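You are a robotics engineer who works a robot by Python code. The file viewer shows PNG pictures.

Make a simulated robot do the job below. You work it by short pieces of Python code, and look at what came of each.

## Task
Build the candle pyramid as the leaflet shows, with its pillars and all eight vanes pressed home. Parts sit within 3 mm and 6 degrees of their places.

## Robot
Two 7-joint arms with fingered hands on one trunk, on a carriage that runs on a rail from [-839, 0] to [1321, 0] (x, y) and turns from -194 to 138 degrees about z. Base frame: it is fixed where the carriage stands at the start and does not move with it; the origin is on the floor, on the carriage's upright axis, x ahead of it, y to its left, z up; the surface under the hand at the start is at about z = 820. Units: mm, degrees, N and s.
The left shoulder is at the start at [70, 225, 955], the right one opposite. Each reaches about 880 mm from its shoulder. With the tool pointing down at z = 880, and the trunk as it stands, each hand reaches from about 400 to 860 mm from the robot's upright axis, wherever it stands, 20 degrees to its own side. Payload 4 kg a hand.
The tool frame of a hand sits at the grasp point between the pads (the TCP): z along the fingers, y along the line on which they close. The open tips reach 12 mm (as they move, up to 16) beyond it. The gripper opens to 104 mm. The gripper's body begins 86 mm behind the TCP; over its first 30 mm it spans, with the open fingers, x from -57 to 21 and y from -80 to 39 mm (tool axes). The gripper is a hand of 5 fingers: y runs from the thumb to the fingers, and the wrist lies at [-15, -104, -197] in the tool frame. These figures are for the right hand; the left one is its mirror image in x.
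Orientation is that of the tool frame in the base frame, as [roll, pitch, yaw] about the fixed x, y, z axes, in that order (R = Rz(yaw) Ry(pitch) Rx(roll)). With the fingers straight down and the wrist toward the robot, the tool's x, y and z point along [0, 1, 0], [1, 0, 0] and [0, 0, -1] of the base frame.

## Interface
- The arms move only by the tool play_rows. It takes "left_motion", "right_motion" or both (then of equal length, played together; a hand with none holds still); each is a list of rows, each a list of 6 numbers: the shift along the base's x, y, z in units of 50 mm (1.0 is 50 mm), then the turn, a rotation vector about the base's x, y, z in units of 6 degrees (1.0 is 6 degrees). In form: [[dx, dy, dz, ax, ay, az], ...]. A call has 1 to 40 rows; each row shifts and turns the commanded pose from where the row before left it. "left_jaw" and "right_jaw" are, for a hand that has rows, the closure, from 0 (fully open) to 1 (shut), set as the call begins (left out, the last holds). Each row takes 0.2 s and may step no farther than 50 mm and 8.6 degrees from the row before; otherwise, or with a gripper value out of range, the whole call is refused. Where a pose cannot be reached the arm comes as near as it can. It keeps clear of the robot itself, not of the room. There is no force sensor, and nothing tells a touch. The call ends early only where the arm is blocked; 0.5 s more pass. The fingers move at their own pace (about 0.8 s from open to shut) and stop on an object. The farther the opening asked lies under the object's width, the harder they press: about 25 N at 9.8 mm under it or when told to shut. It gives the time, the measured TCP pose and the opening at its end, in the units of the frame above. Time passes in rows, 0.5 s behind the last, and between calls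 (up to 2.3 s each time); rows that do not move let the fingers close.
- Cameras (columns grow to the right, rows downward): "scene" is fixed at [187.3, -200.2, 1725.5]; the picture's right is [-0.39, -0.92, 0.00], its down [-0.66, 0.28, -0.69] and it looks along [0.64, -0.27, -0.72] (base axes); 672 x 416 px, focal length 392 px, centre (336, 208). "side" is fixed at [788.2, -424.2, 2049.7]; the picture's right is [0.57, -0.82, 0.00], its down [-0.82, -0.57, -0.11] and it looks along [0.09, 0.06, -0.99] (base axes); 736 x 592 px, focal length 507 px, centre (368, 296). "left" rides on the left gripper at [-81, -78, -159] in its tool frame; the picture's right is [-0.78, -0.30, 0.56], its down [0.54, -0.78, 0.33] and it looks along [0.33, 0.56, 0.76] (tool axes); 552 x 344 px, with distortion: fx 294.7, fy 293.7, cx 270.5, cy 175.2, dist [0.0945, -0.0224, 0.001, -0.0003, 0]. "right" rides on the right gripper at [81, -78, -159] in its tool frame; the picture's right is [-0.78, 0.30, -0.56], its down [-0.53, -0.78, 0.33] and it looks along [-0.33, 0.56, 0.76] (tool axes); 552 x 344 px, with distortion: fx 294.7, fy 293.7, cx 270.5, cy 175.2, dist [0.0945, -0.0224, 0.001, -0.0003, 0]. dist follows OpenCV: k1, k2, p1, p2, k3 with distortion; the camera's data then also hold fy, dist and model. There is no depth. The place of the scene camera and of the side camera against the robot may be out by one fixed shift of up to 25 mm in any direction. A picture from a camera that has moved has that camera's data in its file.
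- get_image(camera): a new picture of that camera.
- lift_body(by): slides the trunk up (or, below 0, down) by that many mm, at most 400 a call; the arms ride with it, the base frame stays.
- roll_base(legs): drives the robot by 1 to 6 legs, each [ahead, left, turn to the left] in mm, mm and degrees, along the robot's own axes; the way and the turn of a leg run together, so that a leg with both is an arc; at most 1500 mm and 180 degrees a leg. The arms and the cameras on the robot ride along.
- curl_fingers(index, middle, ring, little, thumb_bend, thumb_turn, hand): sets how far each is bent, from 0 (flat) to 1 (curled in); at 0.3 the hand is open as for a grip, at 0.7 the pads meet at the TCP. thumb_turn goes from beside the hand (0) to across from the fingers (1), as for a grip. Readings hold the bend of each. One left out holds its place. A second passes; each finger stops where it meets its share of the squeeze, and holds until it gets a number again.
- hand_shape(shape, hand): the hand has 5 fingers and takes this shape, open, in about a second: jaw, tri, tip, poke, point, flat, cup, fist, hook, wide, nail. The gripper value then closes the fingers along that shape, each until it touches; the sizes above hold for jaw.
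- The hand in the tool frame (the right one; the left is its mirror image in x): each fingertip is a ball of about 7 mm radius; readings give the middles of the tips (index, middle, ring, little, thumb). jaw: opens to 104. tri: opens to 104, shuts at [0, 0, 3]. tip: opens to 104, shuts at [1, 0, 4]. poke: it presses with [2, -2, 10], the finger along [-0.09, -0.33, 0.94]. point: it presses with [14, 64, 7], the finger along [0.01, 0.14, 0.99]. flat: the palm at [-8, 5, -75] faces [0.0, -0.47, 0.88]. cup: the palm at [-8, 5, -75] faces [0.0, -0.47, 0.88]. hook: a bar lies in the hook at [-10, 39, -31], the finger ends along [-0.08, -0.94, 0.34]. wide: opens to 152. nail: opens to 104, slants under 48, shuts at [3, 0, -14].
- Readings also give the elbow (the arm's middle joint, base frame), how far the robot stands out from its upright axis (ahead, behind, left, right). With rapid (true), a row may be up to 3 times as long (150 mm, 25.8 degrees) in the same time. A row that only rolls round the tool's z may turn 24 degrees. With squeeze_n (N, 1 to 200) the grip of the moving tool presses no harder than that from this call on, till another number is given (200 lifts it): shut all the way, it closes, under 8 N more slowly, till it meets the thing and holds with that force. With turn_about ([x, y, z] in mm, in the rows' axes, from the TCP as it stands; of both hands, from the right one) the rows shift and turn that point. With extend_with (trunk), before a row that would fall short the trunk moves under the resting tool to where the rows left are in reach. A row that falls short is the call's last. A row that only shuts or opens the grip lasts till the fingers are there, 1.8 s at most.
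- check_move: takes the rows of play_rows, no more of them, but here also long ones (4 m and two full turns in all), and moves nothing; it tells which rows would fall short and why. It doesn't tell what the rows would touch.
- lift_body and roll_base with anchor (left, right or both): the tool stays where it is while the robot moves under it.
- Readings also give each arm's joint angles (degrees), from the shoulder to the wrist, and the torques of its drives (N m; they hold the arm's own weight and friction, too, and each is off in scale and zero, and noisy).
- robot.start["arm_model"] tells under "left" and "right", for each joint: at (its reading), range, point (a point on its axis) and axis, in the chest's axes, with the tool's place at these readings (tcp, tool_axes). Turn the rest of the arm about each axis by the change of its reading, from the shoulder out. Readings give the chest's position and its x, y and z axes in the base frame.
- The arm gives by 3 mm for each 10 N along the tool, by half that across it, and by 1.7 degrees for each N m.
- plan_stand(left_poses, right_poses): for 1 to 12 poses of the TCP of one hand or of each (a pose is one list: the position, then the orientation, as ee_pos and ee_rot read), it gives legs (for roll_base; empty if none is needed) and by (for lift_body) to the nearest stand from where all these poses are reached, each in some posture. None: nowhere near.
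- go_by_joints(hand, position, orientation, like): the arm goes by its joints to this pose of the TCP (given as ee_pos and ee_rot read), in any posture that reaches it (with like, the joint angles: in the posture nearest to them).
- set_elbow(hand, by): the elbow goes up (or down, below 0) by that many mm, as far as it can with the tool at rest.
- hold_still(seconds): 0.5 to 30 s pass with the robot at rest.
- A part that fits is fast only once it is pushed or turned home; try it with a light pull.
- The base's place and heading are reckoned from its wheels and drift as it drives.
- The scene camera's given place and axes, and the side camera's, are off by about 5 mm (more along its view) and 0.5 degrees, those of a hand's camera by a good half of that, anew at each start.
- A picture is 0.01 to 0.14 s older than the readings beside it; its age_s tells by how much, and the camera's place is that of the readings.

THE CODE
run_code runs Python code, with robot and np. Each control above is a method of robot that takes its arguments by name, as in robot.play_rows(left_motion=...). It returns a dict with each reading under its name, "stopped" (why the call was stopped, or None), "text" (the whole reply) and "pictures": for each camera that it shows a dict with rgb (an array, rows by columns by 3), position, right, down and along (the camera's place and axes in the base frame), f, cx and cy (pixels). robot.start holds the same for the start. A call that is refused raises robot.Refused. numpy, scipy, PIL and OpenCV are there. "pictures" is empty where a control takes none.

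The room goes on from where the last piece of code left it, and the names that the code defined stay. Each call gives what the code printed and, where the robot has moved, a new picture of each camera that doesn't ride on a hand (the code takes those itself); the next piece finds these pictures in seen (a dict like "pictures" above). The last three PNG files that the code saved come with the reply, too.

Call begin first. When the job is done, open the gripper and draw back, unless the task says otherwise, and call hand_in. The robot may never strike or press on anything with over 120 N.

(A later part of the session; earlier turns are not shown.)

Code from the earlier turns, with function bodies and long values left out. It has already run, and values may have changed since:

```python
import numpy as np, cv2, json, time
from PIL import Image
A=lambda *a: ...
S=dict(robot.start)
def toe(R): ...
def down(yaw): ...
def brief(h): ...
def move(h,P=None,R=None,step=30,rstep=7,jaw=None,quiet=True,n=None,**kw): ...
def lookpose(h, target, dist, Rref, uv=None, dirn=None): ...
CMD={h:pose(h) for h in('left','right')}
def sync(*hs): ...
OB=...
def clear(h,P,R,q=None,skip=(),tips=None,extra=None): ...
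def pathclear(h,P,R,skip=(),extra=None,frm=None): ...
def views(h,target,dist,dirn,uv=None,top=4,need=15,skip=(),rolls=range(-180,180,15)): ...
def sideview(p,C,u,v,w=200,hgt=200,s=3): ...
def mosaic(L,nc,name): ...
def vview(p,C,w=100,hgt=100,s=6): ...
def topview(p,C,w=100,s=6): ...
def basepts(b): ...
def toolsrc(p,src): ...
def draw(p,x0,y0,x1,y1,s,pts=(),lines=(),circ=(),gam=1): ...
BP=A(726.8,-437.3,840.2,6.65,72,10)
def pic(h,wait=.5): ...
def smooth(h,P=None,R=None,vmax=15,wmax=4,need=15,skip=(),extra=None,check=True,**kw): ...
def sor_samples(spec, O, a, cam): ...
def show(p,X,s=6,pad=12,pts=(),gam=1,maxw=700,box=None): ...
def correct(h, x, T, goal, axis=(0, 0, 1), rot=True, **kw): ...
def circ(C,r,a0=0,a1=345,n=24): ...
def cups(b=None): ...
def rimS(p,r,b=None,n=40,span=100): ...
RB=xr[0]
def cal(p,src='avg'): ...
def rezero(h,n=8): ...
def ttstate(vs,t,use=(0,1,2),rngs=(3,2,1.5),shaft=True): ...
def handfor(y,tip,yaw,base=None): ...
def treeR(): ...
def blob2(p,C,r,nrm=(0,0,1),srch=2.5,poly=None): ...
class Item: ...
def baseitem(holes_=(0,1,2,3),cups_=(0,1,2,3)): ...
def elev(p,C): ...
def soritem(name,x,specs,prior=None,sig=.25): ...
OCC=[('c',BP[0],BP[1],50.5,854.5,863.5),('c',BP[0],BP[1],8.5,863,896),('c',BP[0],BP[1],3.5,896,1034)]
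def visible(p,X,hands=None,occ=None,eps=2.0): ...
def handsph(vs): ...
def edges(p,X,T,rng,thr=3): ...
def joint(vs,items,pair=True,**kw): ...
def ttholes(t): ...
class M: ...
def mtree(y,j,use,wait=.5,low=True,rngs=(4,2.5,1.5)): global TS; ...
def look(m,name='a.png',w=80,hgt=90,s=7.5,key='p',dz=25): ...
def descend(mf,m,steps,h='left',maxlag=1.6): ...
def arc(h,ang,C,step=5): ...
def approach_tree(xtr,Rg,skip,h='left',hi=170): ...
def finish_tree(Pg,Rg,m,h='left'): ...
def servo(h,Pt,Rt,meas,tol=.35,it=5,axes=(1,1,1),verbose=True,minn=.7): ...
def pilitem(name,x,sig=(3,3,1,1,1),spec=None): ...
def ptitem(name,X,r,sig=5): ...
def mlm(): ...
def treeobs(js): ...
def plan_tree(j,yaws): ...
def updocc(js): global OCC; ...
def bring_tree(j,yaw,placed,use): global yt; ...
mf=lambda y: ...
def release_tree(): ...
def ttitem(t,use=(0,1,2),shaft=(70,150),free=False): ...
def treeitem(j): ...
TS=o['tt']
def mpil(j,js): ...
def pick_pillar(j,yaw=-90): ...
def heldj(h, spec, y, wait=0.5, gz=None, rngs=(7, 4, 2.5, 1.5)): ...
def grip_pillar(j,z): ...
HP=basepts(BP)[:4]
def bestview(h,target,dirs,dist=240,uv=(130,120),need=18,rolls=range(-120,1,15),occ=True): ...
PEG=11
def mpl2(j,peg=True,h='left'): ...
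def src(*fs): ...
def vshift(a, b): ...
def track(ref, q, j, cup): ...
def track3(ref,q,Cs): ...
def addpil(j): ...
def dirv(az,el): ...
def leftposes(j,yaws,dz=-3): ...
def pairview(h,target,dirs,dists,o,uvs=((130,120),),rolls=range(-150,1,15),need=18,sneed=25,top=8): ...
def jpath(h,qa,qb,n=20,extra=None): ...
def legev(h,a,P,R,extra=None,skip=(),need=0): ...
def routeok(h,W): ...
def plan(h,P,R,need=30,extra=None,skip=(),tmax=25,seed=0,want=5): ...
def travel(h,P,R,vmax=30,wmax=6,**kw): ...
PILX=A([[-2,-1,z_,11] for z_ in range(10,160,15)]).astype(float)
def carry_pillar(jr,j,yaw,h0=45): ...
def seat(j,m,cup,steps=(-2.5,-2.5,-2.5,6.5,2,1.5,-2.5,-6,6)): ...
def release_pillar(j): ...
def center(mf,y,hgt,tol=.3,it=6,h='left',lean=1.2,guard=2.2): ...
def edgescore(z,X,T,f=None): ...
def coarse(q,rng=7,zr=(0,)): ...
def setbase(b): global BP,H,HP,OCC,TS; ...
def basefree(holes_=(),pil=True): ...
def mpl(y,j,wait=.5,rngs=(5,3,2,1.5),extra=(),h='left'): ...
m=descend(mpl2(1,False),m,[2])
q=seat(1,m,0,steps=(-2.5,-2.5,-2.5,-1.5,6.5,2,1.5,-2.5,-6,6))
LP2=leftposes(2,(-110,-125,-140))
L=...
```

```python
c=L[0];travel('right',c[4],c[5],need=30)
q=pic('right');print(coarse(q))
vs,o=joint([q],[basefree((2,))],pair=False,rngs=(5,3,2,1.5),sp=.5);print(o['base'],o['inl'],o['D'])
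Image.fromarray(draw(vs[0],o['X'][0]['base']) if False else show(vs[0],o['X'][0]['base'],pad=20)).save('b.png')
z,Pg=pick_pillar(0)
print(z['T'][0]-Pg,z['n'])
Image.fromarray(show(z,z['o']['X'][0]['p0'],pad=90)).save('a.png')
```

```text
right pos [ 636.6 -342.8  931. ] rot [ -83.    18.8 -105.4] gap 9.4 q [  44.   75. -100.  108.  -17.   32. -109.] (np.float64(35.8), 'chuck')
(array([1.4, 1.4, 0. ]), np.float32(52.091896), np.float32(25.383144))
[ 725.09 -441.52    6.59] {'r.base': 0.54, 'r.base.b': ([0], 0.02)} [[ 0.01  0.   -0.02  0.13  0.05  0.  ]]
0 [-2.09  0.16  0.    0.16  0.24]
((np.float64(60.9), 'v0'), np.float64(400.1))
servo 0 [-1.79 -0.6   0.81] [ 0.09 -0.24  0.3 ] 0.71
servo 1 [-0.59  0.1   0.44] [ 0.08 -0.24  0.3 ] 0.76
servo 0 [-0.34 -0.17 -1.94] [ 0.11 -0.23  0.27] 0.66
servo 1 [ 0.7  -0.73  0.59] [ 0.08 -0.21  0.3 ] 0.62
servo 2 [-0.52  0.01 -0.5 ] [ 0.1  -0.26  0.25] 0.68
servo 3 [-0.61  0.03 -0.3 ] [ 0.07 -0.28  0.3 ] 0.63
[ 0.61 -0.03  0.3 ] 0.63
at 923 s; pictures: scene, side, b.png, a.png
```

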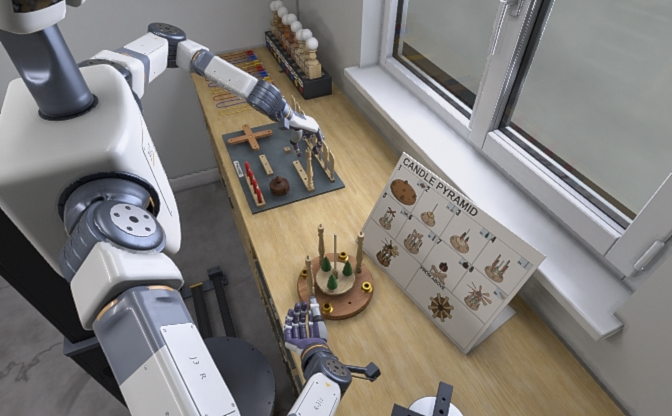

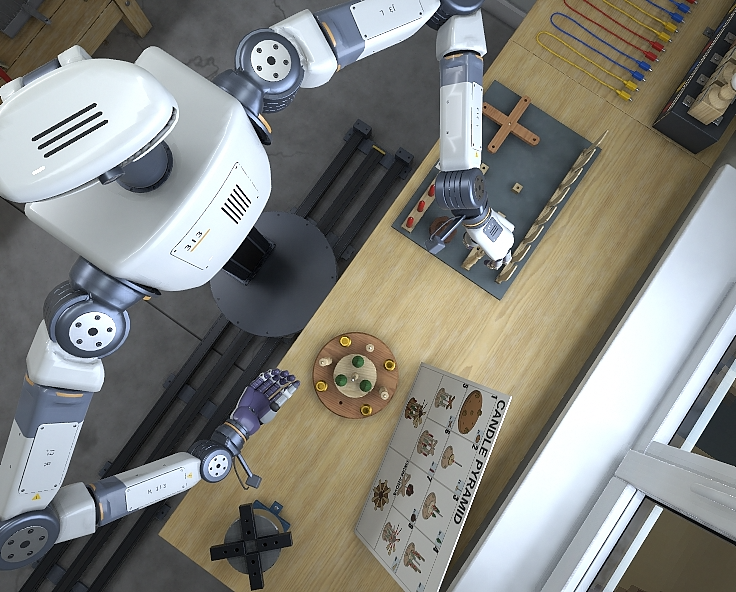

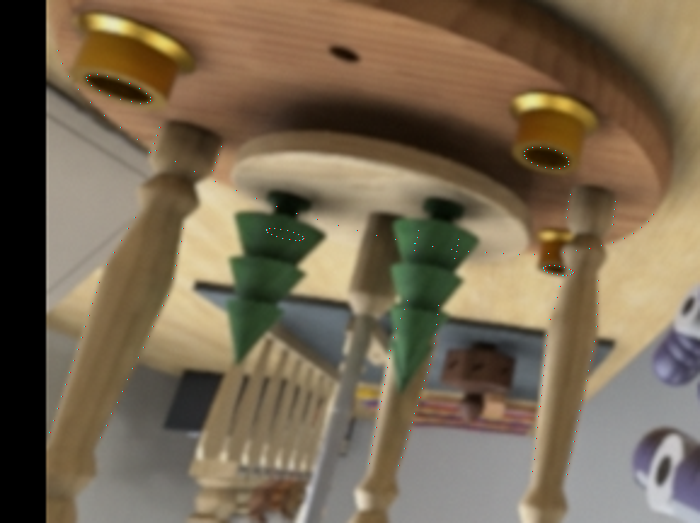

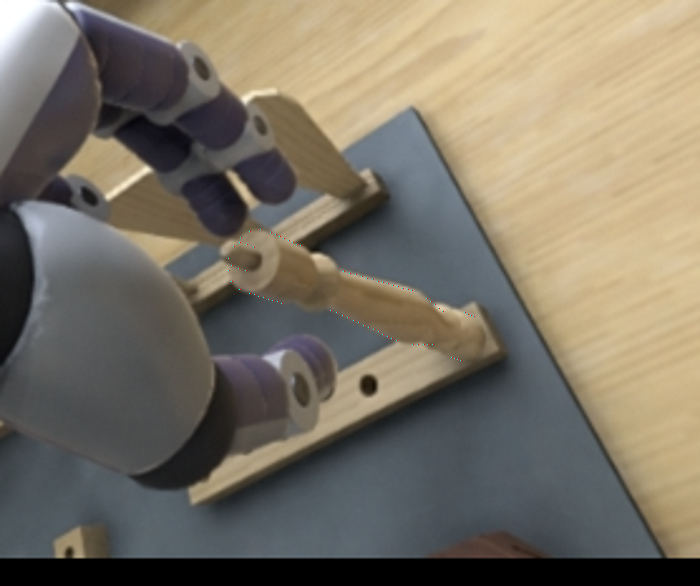

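```python
b=BP.copy();b[[0,1,3]]=(725.9,-441.3,6.55);setbase(b)
yp,q,X=grip_pillar(0,z)
assert 4<S['left_finger_gap']<12
yp=np.r_[-2,-3,144.5,0,0,-1.];FREE=(2,)
m=carry_pillar(0,2,-125);look(m,hgt=130,s=5,dz=20)
```

```text
928.6 [ -0.99  -1.67 139.49] [  -0.3    0.1 -100. ] {'l.p': 0.59} 5.1 [ -8.8   8.3   4.6   9.1  10.4   3.3  -0.3 -11.6   2.8]
931.5 [ -0.39  -1.47 138.74] [  -2.3   -1.7 -100. ] {'l.p': 0.65} 5.4 [ -8.8   8.3   4.6   9.1  10.4   3.3  -0.6 -11.4   2.7]
932.5 [ -0.16  -1.77 138.3 ] [  -2.7   -1.6 -100. ] {'l.p': 0.66} 4.8 [ -8.8   8.3   4.6   9.1  10.4   3.3  -1.5 -11.4   3. ]
933.5 [ -0.98  -4.35 138.08] [  -2.     0.6 -100. ] {'l.p': 0.65} 5.2 [ -9.7   8.2   3.5   7.8  11.7   4.    0.8 -11.2   3. ]
left pos [ 656.2 -451.1 1219.2] rot [-179.9    0.   -35. ] gap 5.5 q [ 98.   2. -80. 100.  66. -82.  63.] err [1.91 2.02 4.2 ]
Traceback (most recent call last):
  File "code144", line 5, in <module>
    m=carry_pillar(0,2,-125);look(m,hgt=130,s=5,dz=20)
  File "code125", line 7, in carry_pillar
    smooth('left',A(P[0],P[1],1215),R,vmax=22,wmax=3,extra=PILX,need=12)
    ~~~~~~^^^^^^^^^^^^^^^^^^^^^^^^^^^^^^^^^^^^^^^^^^^^^^^^^^^^^^^^^^^^^^
  File "code40", line 13, in smooth
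    if r['stopped'] or np.linalg.norm(e)>4.5: print(brief(h),'err',e);raise RuntimeError('off '+str(r['stopped']))
                                                                      ^^^^^^^^^^^^^^^^^^^^^^^^^^^^^^^^^^^^^^^^^^^^
RuntimeError: off None
at 945 s; pictures: scene, side
```

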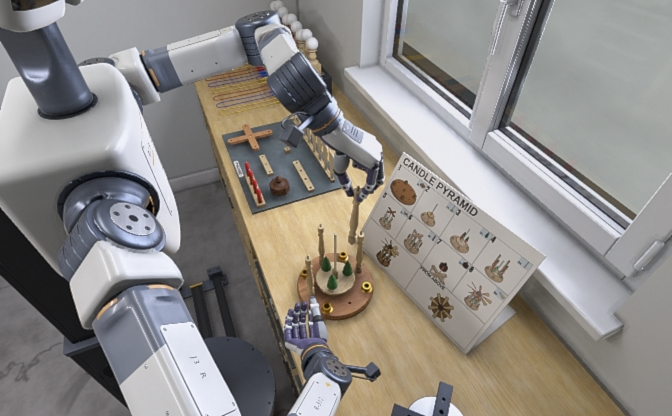

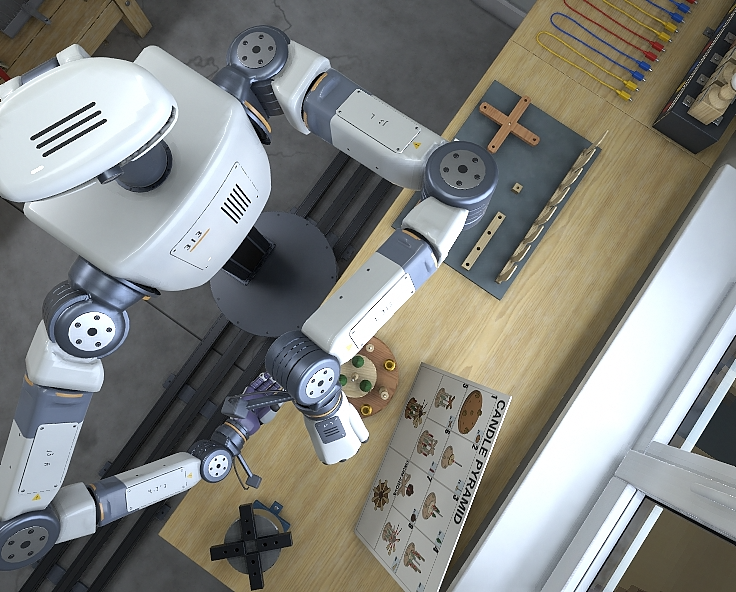

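```python
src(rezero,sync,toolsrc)
rezero('left');print(CMD['left'][0],toe(CMD['left'][1]))
P,R=handfor(yp,HP[2]+A(0,0,45),-125)
print(pathclear('left',P,R,extra=PILX))
smooth('left',P,R,vmax=14,extra=PILX,need=8)
m=mpl(yp,2,rngs=(9,6,3,2,1.5));look(m,hgt=130,s=5,dz=20)
```

```text
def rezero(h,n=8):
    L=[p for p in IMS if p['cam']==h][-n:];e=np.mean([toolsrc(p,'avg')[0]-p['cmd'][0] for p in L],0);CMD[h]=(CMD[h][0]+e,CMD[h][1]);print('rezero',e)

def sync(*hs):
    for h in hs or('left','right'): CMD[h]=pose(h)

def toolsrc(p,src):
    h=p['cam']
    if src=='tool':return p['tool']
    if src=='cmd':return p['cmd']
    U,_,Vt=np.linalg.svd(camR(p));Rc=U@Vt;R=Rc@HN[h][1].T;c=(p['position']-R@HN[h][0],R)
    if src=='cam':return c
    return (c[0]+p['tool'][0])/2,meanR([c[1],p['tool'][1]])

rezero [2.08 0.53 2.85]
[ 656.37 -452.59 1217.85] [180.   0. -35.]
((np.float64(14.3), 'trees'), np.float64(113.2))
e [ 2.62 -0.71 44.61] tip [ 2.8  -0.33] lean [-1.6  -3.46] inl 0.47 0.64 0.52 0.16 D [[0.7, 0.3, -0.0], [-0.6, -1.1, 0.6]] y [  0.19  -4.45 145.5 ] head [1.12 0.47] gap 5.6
at 950 s; pictures: scene, side, a.png
```

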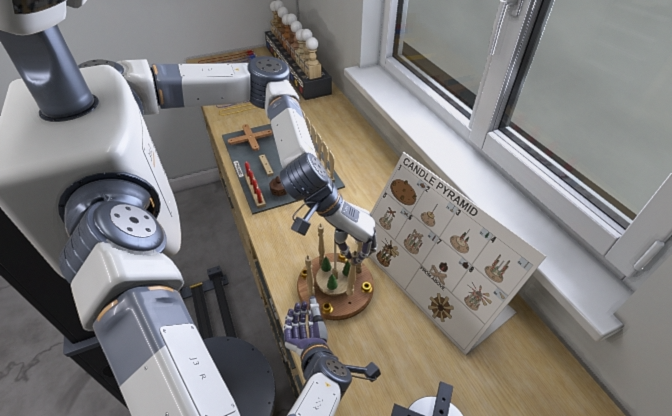

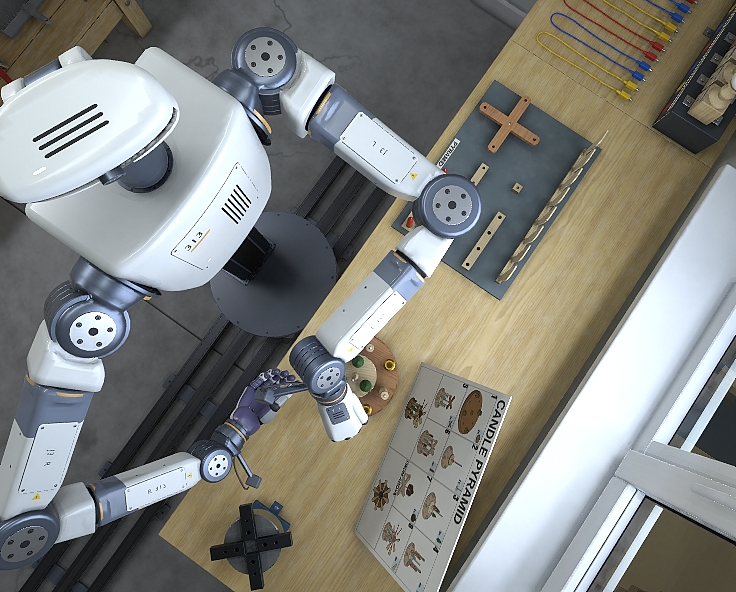

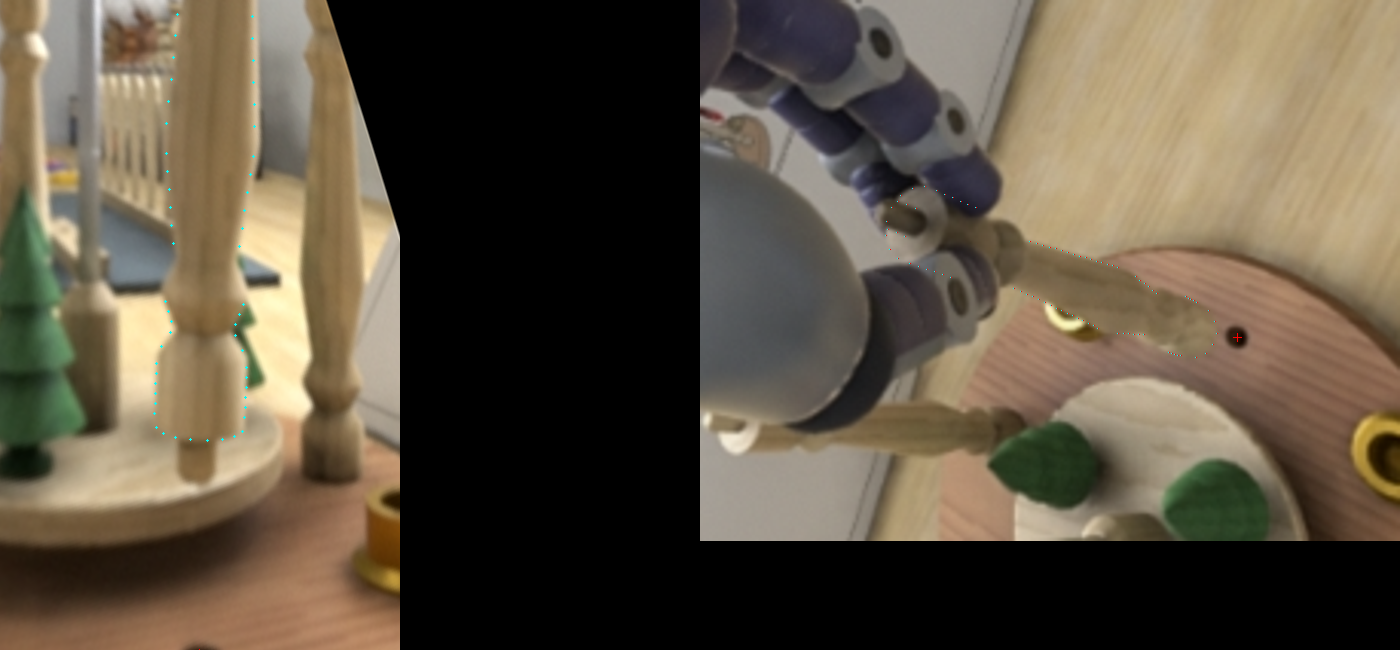

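```python
m=center(mpl2(2),m.y,24,tol=.7,it=4)
if not m.bad:
    FREE=();m=center(mpl2(2),m.y,PEG+3,tol=.45,it=5)
look(m,w=40,hgt=40,s=15,dz=0)
```

```text
e [ 2.81 -0.71 44.65] tip [ 3.01 -0.2 ] lean [-1.81 -4.62] inl 0.68 0.59 0.54 0.16 D [[0.6, 0.2, -0.0], [-0.8, -2.2, 1.1]] y [  0.35  -4.67 146.05] head [1.48 0.87] gap 5.1
e [ 0.88  0.01 23.83] tip [ 0.95 -0.  ] lean [-0.62  0.16] inl 0.54 0.62 0.51 0.15 D [[0.7, 0.2, -0.1], [-0.3, -0.4, -0.3]] y [  1.18  -5.21 145.4 ] head [1.43 0.98] gap 5.5
e [-2.19  1.39 23.91] tip [-2.24  1.43] lean [ 0.51 -0.45] inl 0.58 0.59 0.52 0.15 D [[1.0, 0.3, -0.2], [-1.0, -1.3, 0.2]] y [ -0.96  -4.78 145.76] head [0.71 0.7 ] gap 6.5
e [ 0.39  0.11 24.14] tip [0.28 0.17] lean [ 1.   -0.57] inl 0.53 0.57 0.52 0.15 D [[0.9, 0.4, -0.1], [-0.1, -0.5, -0.7]] y [ -1.26  -4.85 145.07] head [1.33 1.1 ] gap 6.5
e [ 1.23 -1.27 23.92] tip [ 1.2  -1.28] lean [0.3  0.13] inl 0.53 0.67 0.52 0.15 D [[0.7, 0.2, -0.1], [-0.4, 0.1, -0.6]] y [  0.29  -4.13 145.33] head [1.97 1.9 ] gap 5.6
e [ 2.1   1.43 14.57] tip [2.29 1.57] lean [-1.69 -1.33] inl 0.51 0.7 0.52 0.15 D [[0.8, 0.2, -0.1], [-1.1, -1.0, -0.2]] y [  1.15  -7.17 145.36] head [1.61 1.63] gap 5.1
e [-0.33  0.6  13.66] tip [-0.34  0.62] lean [ 0.09 -0.14] inl 0.51 0.58 0.52 0.15 D [[0.8, 0.1, -0.1], [-1.1, -1.7, 1.3]] y [  1.31  -7.05 145.93] head [1.04 1.03] gap 5.1
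e [ 0.28 -0.82 13.57] tip [ 0.28 -0.9 ] lean [-0.05  0.64] inl 0.53 0.53 0.53 0.15 D [[0.7, 0.1, -0.1], [-1.1, -1.2, 0.8]] y [  2.39  -6.36 145.67] head [1.81 1.47] gap 5.0
e [ 0.68 -0.39 13.51] tip [ 0.71 -0.42] lean [-0.34  0.3 ] inl 0.49 0.64 0.53 0.14 D [[0.6, 0.1, -0.0], [-1.0, -0.7, 0.6]] y [  2.46  -6.98 145.5 ] head [2.06 1.93] gap 5.0
at 962 s; pictures: scene, side, a.png
```

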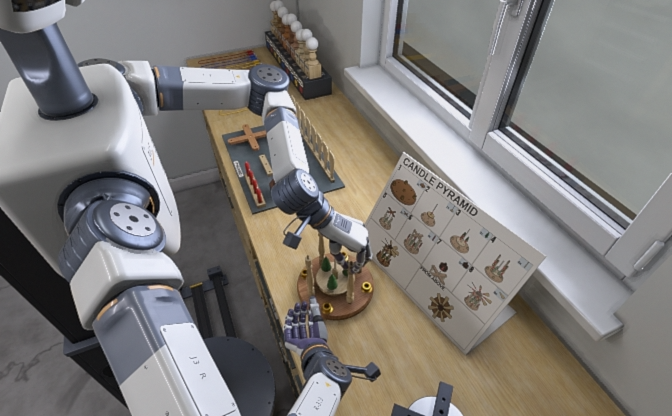

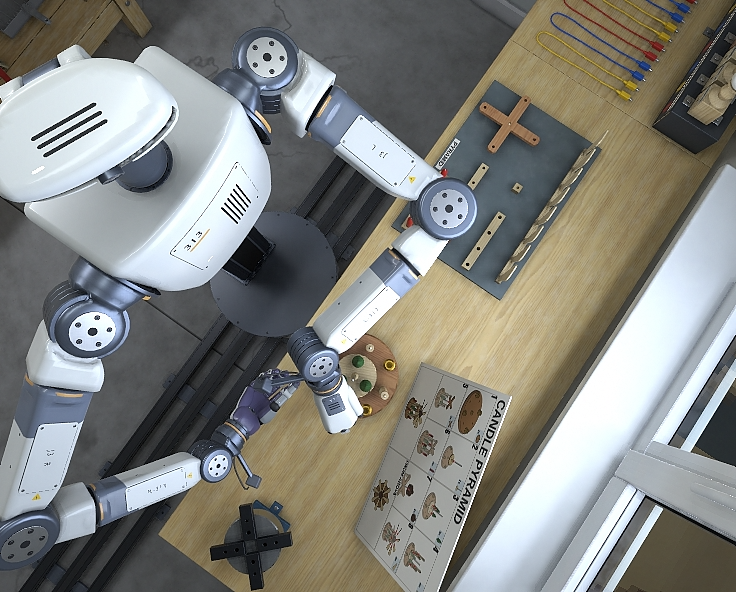

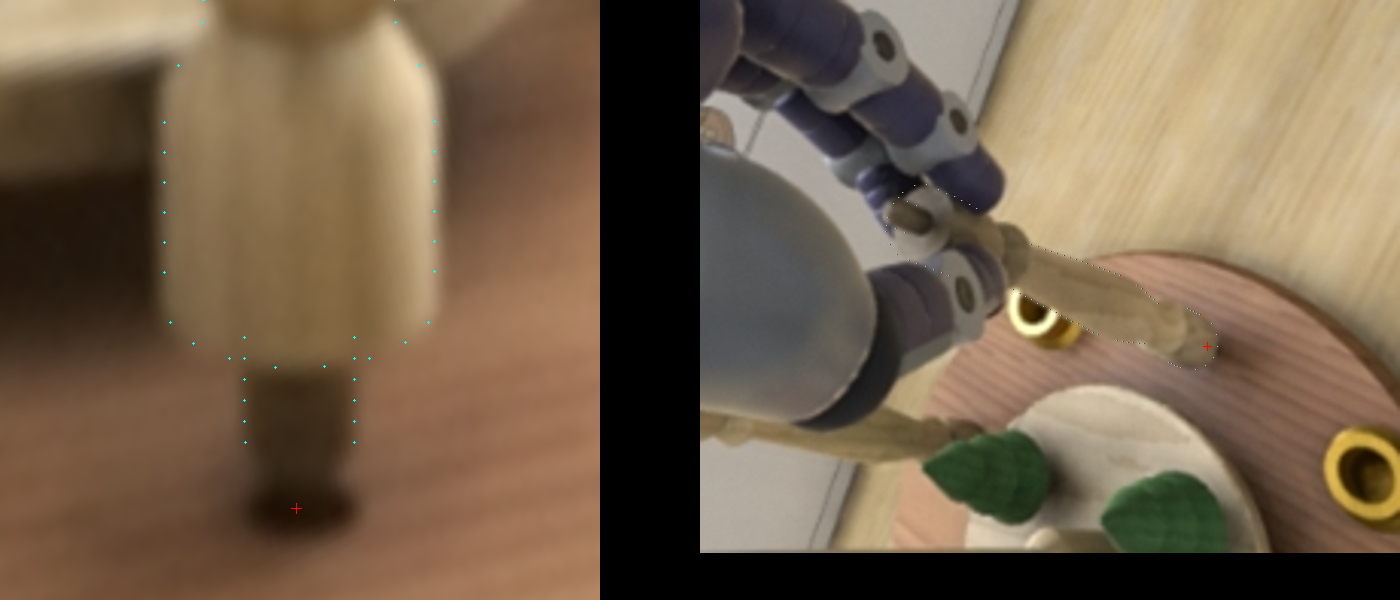

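```python
m=mpl2(2)(m.y)
move('left',CMD['left'][0]-np.r_[m.e[:2]*.7,0]+A(0,0,-1.5),CMD['left'][1],n=2)
m=mpl2(2)(m.y)
if np.linalg.norm(m.e[:2])<1.0: m=descend(mpl2(2,False),m,[2.5,2.5,2.5,2.5])
print(CMD['left'][0],S['left_ee_pos'])
look(m,w=40,hgt=40,s=15,dz=5)
```

```text
e [ 0.7  -0.38 13.52] tip [ 0.74 -0.42] lean [-0.41  0.32] inl 0.47 0.63 0.52 0.15 D [[0.7, 0.1, -0.1], [-1.1, -0.9, 0.7]] y [  2.48  -6.97 145.55] head [1.92 1.72] gap 5.0
e [ 0.75 -0.31 12.45] tip [ 0.79 -0.34] lean [-0.42  0.25] inl 0.5 0.65 0.53 0.15 D [[0.7, 0.1, -0.1], [-0.4, -1.0, -0.3]] y [  2.43  -7.07 145.39] head [2.11 1.97] gap 5.0
e [ 0.74 -0.46 10.12] tip [ 0.8  -0.51] lean [-0.56  0.46] inl 0.44 0.62 0.54 0.15 D [[0.7, 0.2, -0.0], [-0.5, -0.5, -0.1]] y [  2.47  -7.01 145.29] head [1.94 1.72] gap 5.0
   lag 0.17
e [ 0.14 -0.32  8.15] tip [ 0.15 -0.36] lean [-0.1   0.36] inl 0.52 0.6 0.54 0.15 D [[0.7, 0.2, -0.1], [-0.1, -0.5, -0.5]] y [  2.17  -6.7  145.7 ] head [1.96 1.67] gap 5.0
   lag 0.70
e [ 0.16 -0.61  5.02] tip [ 0.17 -0.75] lean [-0.08  1.28] inl 0.47 0.62 0.54 0.14 D [[0.5, 0.1, 0.1], [0.3, -1.1, -0.5]] y [  2.02  -6.74 144.62] head [1.35 0.93] gap 5.0
   lag 0.07
e [ 0.14 -0.59  3.03] tip [ 0.15 -0.74] lean [-0.09  1.35] inl 0.48 0.6 0.52 0.14 D [[0.5, 0.1, 0.0], [0.0, -0.5, -0.7]] y [  2.04  -6.81 144.44] head [1.27 0.85] gap 5.0
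   lag 0.58
[ 653.99 -445.47  987.93] [653.6, -445.8, 987.7]
at 968 s; pictures: scene, side, a.png
```

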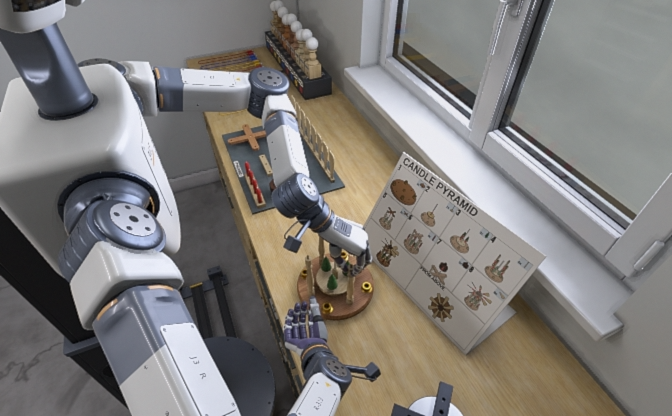

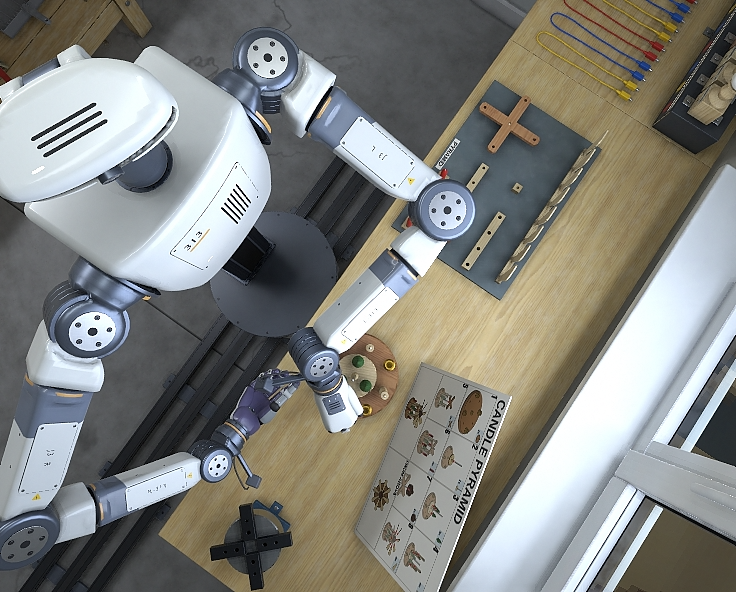

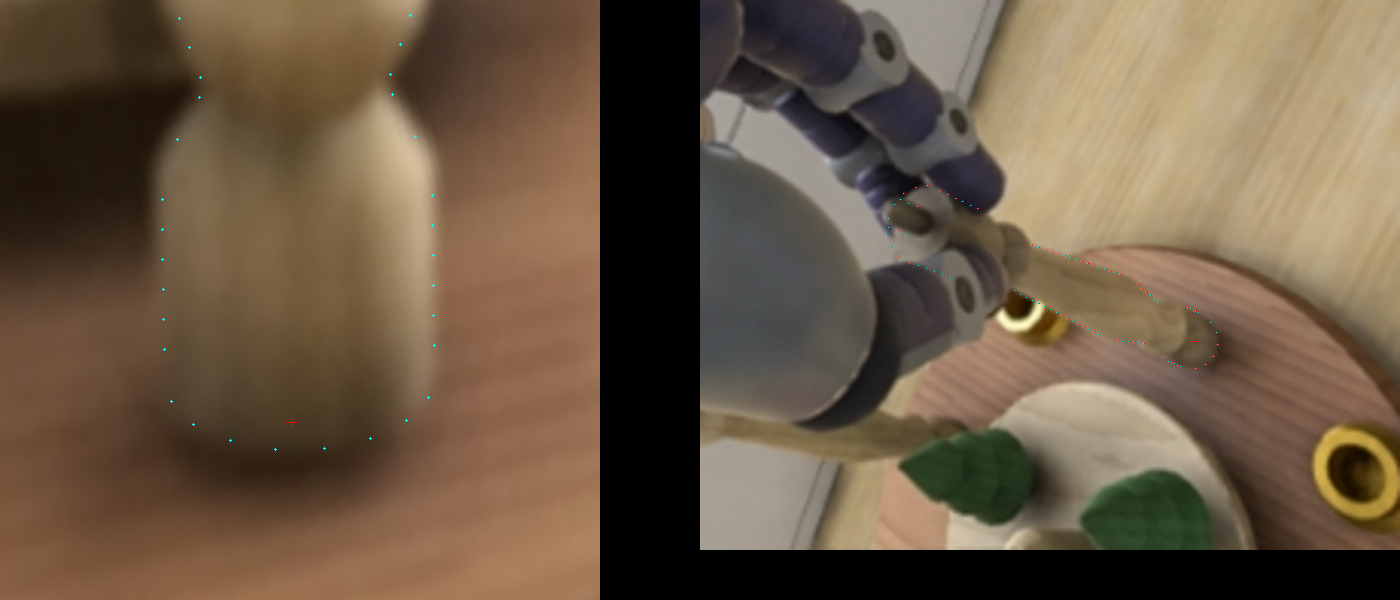

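```python
move('left',CMD['left'][0]+A(0,-1.2,-2),CMD['left'][1],n=2)
m=mpl2(2,False)(m.y)
q=seat(2,m,1,steps=(-2.5,-2.5,-2.5,-1.5,7,2,1.5,-2.5,-6,6))
m=mpl2(2,False)(m.y);look(m,w=40,hgt=40,s=15,dz=8)
```

```text
e [ 0.13 -0.54  0.52] tip [ 0.15 -0.65] lean [-0.15  1.05] inl 0.47 0.6 0.52 0.13 D [[0.6, 0.1, -0.0], [0.5, -0.2, 0.0]] y [  2.13  -6.88 144.8 ] head [1.5  1.17] gap 5.0
 -2.5 cmd 983.4 z 985.5 gap 5.2 tq 15.99 pillar [ 0.4  -0.85  0.99] cup [ 0.28 -0.19  0.99] rel up -0.66
 -2.5 cmd 980.9 z 985.1 gap 5.7 tq 13.2 pillar [ 0.7  -1.01  0.99] cup [ 0.52 -0.39  0.99] rel up -0.62
 -2.5 cmd 978.4 z 984.5 gap 5.9 tq 12.34 pillar [ 1.01 -1.25  0.99] cup [ 0.74 -0.63  0.99] rel up -0.62
 -1.5 cmd 976.9 z 984.3 gap 6.0 tq 11.16 pillar [ 1.12 -1.34  0.99] cup [ 0.81 -0.67  0.99] rel up -0.67
  7.0 cmd 983.9 z 985.6 gap 5.7 tq 16.29 pillar [ 0.02 -1.01  0.98] cup [-0.04 -0.25  0.99] rel up -0.76
  2.0 cmd 985.9 z 985.1 gap 5.6 tq 18.11 pillar [-0.05 -0.43  0.97] cup [-0.15  0.22  1.  ] rel up -0.64
  1.5 cmd 987.4 z 988.2 gap 5.5 tq 18.21 pillar [0.66 0.87 0.97] cup [0.3  1.38 0.99] rel up -0.50
 -2.5 cmd 984.9 z 985.4 gap 5.5 tq 17.38 pillar [-0.02 -1.07  0.99] cup [-0.36 -0.34  1.  ] rel up -0.73
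 -6.0 cmd 978.9 z 984.4 gap 5.6 tq 13.55 pillar [ 0.97 -1.37  0.99] cup [ 0.44 -0.7   0.99] rel up -0.67
  6.0 cmd 984.9 z 985.4 gap 4.7 tq 16.96 pillar [ 0.22 -0.82  0.99] cup [ 0.1  -0.18  0.99] rel up -0.64
e [ 0.03 -0.42 -0.08] tip [ 0.  -0.5] lean [0.26 0.73] inl 0.5 0.63 0.52 0.1 D [[1.0, 0.5, -0.2], [0.4, -0.5, -1.6]] y [  0.61  -7.22 143.86] head [0.9 0.7] gap 4.7
at 983 s; pictures: scene, side, a.png
```

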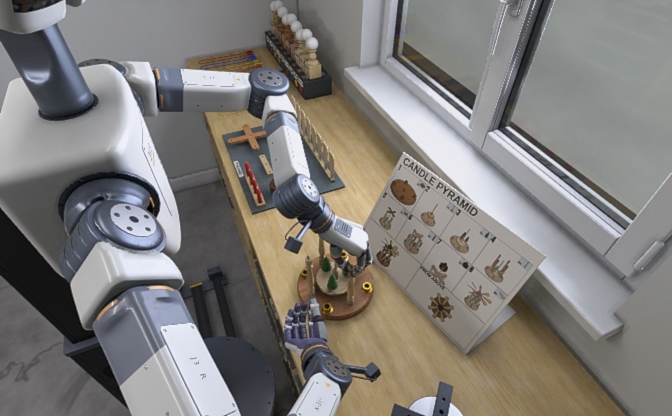

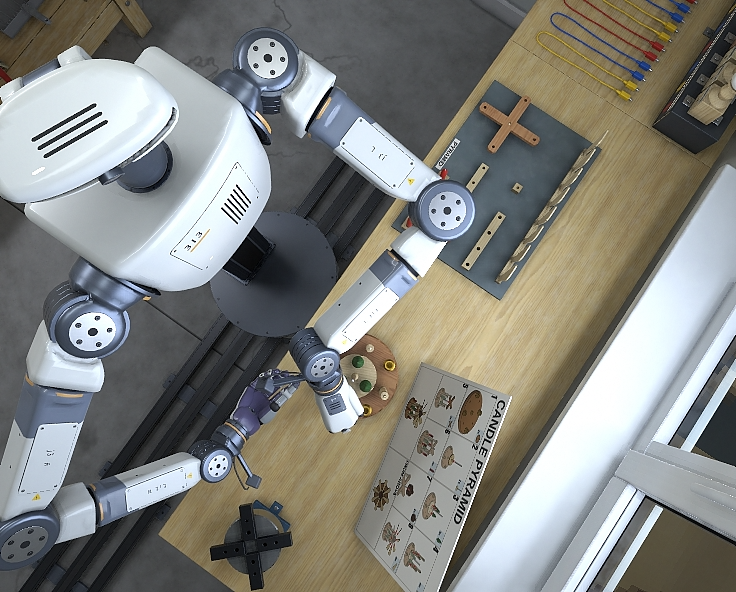

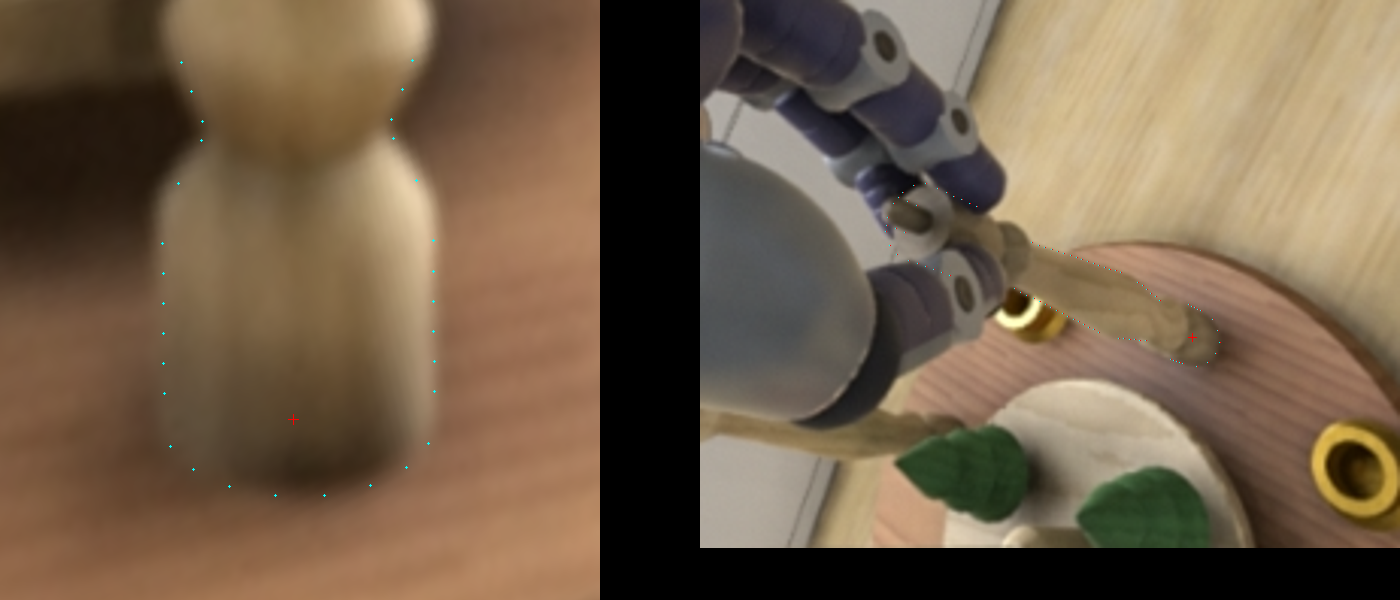

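```python
release_pillar(2);PLACED=[0,1,2,3]
p=CMD['left'][0];smooth('left',A(p[0],p[1],1110),vmax=20,need=8)
VT=[]
for az,el in((100,62),(40,62)):
    P,R=lookpose('left',A(BP[0],BP[1],990),260,down(az+135-360),(400,130),dirv(az,el))
    print(P,toe(R),clear('left',P,R))
    travel('left',P,R,need=25);VT.append(pic('left',.7))
mosaic([np.asarray(Image.fromarray(v['rgb']).resize((1104,688),Image.LANCZOS)) for v in VT],1,'a.png')
```

```text
[ 804.63 -432.11 1093.85] [-173.    -21.94  -24.89] (np.float64(70.8), 'shaft')
left pos [ 805.1 -431.7 1095.3] rot [-172.8  -21.7  -24.9] gap 34.2 q [ 94.  10. -97. 118.  58. -98.  76.] (np.float64(70.8), 'shaft')
[ 773.23 -504.88 1093.85] [-173.    -21.94  -84.89] (np.float64(70.8), 'shaft')
left pos [ 772.5 -505.7 1095.3] rot [-172.6  -21.9  -85.1] gap 34.2 q [ 95.  22. -98. 108.  69. -53.   4.] (np.float64(70.8), 'shaft')
at 996 s; pictures: scene, side, a.png
```

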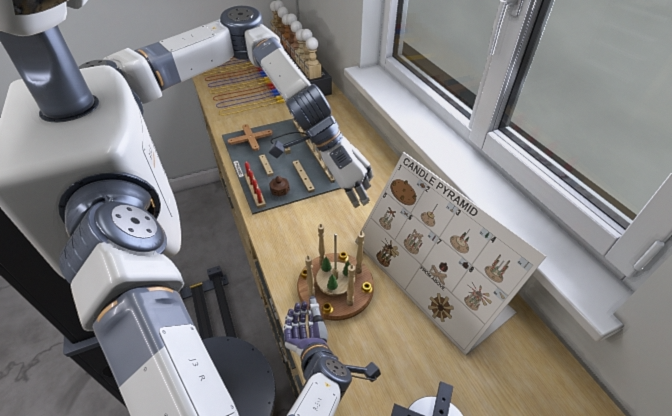

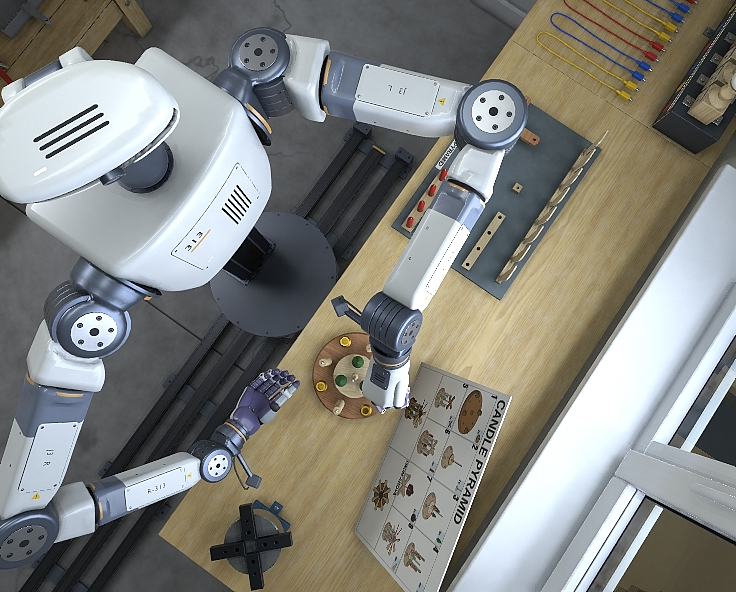

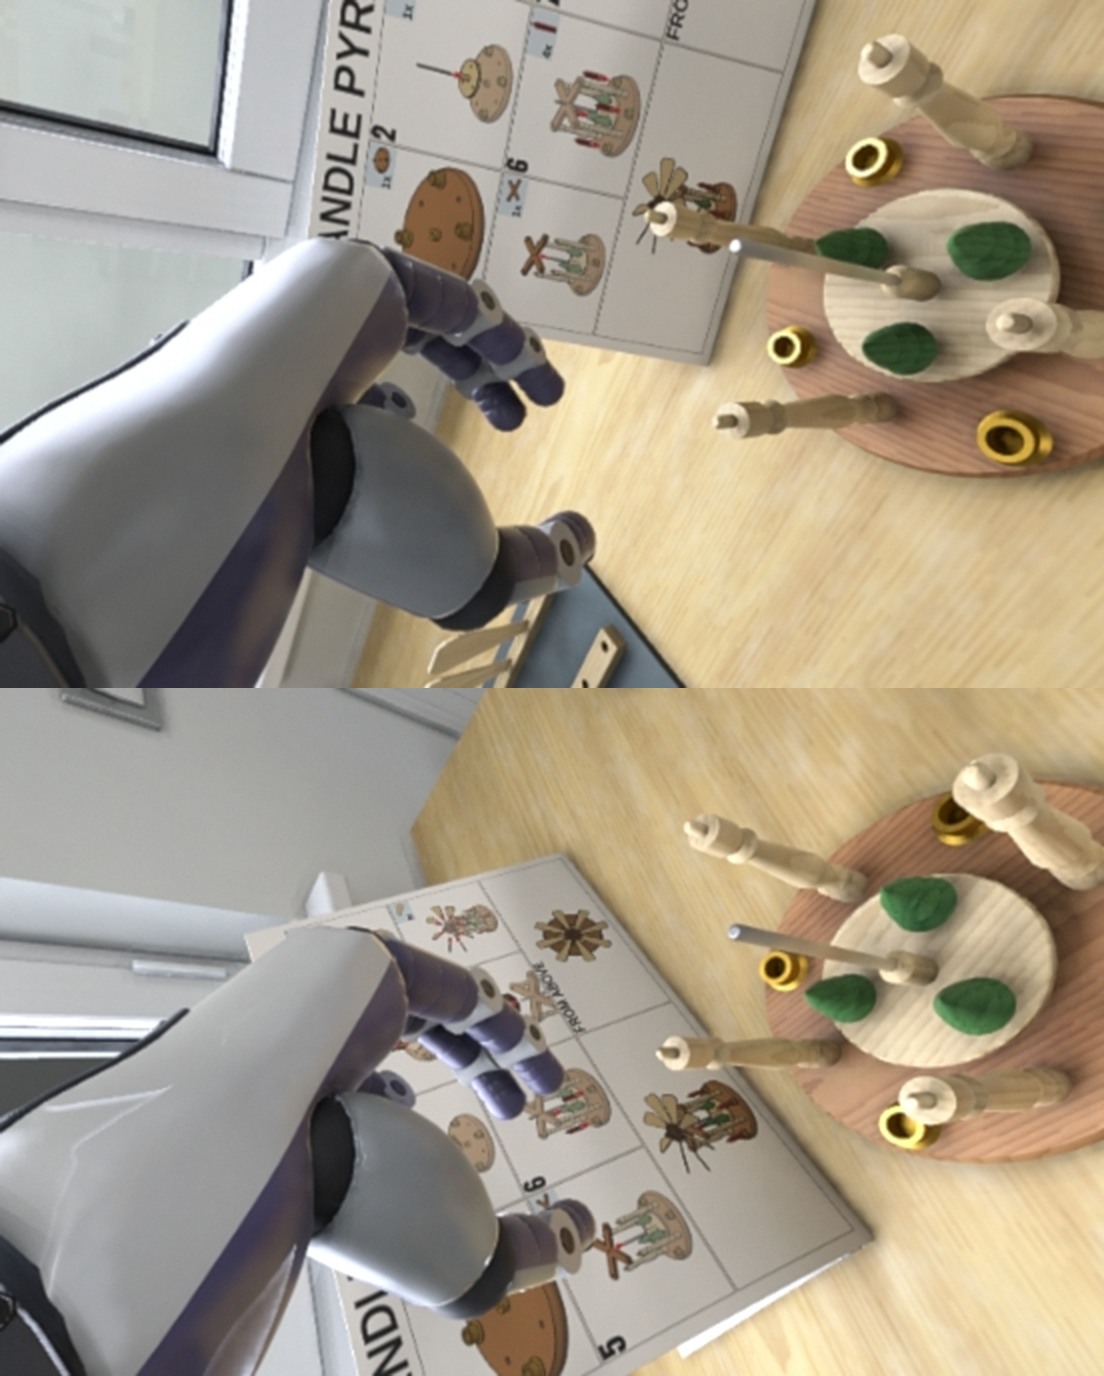

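```python
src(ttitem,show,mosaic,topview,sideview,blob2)
print(TS)
PTOP=[('s',36,54,6.6,8.7,5),('s',60,108,8.8,5.9,12),('s',135,150,8,8,8),('s',154,160,3,3,3)]
def frameitem(lean=None,ls=.6,shaft=True,top=1033.,occ=False):
    # x: base x,y,yaw, shaft lean x,y (%), top z, 4 x pillar lean
    x0=np.r_[BP[[0,1,3]],SH[:2],top,np.zeros(8) if lean is None else lean]
    def B(x): b=BP.copy();b[[0,1,3]]=x[:3];return b
    def G(x,p):
        b=B(x);g=[circ(c,6.96,0,340,18) for c in cups(b)]+[rimS(p,RB,b)];hp=basepts(b);cam=p['position']
        for j in range(4):
            a=A(x[6+2*j]/100,x[7+2*j]/100,1);a/=np.linalg.norm(a)
            g+=[sor_samples([e],hp[j],a,cam) for e in PTOP+([('c',152,8,90,270,8)] if cam[2]>1010 else [])]
        if shaft:
            a=A(x[3]/100,x[4]/100,1);a/=np.linalg.norm(a);O=A(b[0],b[1],842.)
            g+=[sor_samples([e],O,a,cam) for e in(('s',60,120,3,3,12),('s',125,x[5]-842-4,3,3,14))]
        return g
    return Item('fr',x0,G,None,lambda x:(x-x0)/np.r_[6,6,2,5,5,.01,[ls]*8],sig=.3,gate=.5)
SH=A(0.,0.)
vs=VT+[pic('right',0)]
O_=OCC;OCC=[o for o in OCC if o[3]>9.5 or o[5]<900]
zs,o=joint(vs,[frameitem()],pair=False,rngs=(6,4,2.5,1.5),sp=.8);OCC=O_
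print(o['fr'],o['inl'],o['D'],o['sd'])
mosaic([show(zs[k],o['X'][k]['fr'],pad=10) for k in range(2)],2,'a.png')
```

```text
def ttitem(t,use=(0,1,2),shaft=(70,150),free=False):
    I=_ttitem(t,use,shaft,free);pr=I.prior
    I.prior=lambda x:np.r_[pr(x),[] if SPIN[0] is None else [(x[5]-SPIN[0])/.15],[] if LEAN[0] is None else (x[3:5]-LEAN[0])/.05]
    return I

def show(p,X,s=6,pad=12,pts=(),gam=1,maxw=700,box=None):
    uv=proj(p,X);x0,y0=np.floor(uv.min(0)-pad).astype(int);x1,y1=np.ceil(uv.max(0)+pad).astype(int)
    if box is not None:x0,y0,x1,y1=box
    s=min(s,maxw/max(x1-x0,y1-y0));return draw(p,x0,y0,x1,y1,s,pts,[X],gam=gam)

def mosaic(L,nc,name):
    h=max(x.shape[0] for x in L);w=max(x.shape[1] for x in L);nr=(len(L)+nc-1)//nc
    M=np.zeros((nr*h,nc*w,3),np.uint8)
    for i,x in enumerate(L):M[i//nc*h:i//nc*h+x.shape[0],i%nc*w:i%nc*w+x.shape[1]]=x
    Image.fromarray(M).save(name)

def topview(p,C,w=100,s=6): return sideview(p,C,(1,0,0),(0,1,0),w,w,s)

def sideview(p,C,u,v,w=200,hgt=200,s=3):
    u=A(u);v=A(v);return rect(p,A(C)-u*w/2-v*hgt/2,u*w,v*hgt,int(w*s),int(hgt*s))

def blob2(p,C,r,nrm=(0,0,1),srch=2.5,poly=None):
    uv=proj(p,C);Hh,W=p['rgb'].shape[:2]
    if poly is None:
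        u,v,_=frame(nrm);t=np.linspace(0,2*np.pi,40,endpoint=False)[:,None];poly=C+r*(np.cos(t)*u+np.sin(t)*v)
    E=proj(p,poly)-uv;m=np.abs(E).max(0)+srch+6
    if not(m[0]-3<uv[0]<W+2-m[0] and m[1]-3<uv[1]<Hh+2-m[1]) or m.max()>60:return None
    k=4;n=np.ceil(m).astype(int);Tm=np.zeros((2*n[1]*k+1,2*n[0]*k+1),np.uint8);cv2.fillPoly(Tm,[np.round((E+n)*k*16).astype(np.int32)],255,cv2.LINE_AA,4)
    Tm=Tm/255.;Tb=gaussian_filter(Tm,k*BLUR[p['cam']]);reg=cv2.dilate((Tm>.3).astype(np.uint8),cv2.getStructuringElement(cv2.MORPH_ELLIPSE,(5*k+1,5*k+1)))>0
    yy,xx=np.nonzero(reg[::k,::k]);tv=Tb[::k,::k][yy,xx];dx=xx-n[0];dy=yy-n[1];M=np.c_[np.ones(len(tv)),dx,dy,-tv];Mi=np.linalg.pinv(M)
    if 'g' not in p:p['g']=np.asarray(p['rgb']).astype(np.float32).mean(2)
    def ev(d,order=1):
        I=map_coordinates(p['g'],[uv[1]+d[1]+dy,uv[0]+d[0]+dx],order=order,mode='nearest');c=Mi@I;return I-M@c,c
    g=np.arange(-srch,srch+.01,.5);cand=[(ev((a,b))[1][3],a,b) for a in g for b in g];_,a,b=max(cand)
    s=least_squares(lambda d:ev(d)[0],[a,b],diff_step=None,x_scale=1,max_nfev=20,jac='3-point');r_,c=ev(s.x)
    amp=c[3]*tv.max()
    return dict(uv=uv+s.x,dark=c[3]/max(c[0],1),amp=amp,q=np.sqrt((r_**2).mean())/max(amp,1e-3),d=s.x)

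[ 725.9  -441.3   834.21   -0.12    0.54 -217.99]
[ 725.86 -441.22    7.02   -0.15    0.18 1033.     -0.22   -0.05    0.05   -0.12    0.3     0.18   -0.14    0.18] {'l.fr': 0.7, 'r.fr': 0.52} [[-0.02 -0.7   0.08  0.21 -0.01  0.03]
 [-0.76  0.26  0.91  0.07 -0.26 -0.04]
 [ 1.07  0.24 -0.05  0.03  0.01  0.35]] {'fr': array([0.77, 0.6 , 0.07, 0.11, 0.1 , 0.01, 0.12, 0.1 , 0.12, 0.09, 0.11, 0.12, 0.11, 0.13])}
at 996 s; pictures: a.png
```

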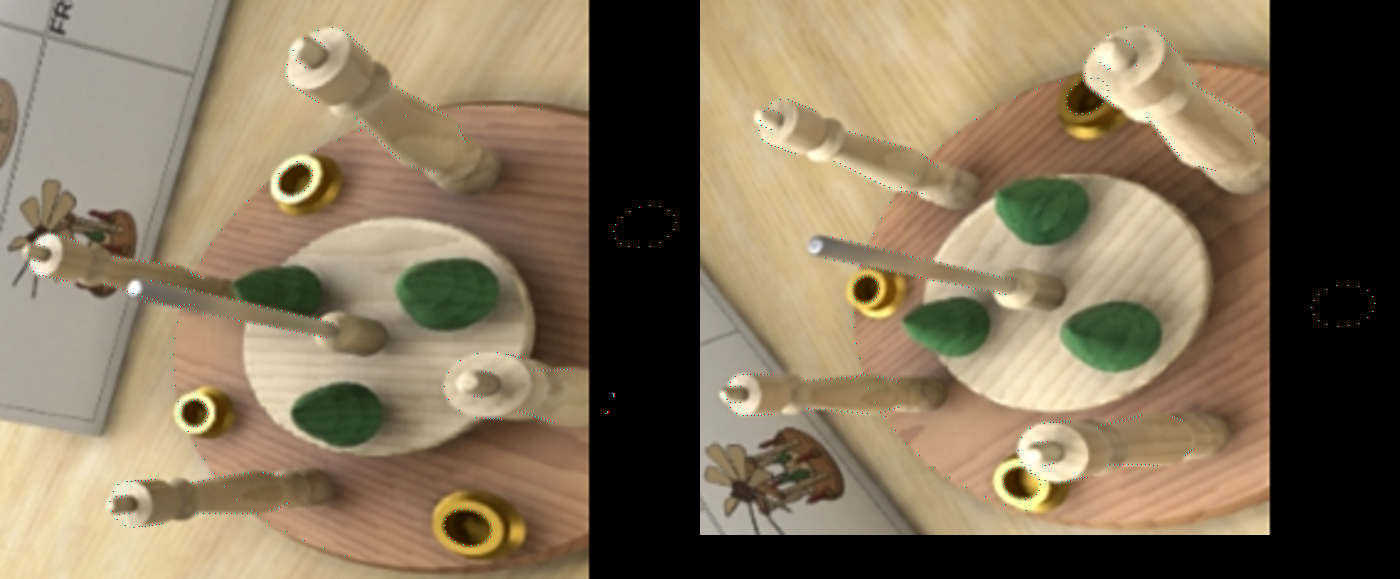

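```python
b=BP.copy();b[[0,1,3]]=o['fr'][:3];setbase(b);SH=o['fr'][3:5].copy()
print(OB['cross'],OB['hub'],OB['candles'],OB['lamps'])
CX=A(1441.6,-399,854.9);VC=[]
smooth('left',A(830,-480,1130),down(-120),vmax=25,need=15)
for az,el,dist in((150,70,250),(140,35,230)):
    L=[]
    for o_ in views('left',CX,dist,dirv(az,el),uv=(400,130),need=25,rolls=range(-60,91,15),top=3): L.append(o_)
    P,R=L[0][2:4]
    travel('left',P,R,need=30);VC.append(pic('left',.7))
mosaic([np.asarray(Image.fromarray(v['rgb']).resize((1104,688),Image.LANCZOS)) for v in VC],1,'a.png')
```

```text
('c', np.float64(1441.5864082073438), np.float64(-399.05394901922676), 86, np.float64(855.8837772172491)) ('c', 1127.7, -414.3, 35, 872) ('b', (1085, -349, 800), (1255, -329, 906)) ('b', array([1590., -907.,  805.]), array([2300., -697., 1105.]))
m39 roll0 [1457. -299.  926.] [-170.   -4.   61.] [ 31. 103. -75. 105.  52. -44.  91.] (np.float64(54.2), 'cross') 705
m36 roll-15 [1435. -292.  918.] [-170.    1.   75.] [ 35. 103. -80. 108.  50. -47. 109.] (np.float64(46.9), 'cross') 695
m44 roll15 [1477. -311.  935.] [-170.  -10.   47.] [ 34. 102. -74. 100.  55. -42.  70.] (np.float64(61.8), 'cross') 705
left pos [1455.3 -298.   928.6] rot [-169.9   -4.1   61.2] gap 34.2 q [  72.  104. -107.  105.   52.  -51.   81.] (np.float64(54.2), 'cross')
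m34 roll15 [1470. -300.  899.] [155. -14.  46.] [ 27.  96. -92. 110. -20. -63. 132.] (np.float64(36.2), 'cross') 616
m33 roll30 [1477. -314.  919.] [157. -26.  36.] [ 23.  97. -85. 111. -20. -61. 116.] (np.float64(49.1), 'cross') 615
m33 roll45 [1478. -331.  936.] [161. -38.  25.] [ 21.  98. -79. 111. -18. -58.  99.] (np.float64(65.1), 'cross') 615
left pos [1468.7 -300.5  899.5] rot [154.8 -14.   45.4] gap 34.2 q [  66.   97. -128.  109.  -22.  -62.  128.] (np.float64(36.2), 'cross')
at 1013 s; pictures: scene, side, a.png
```

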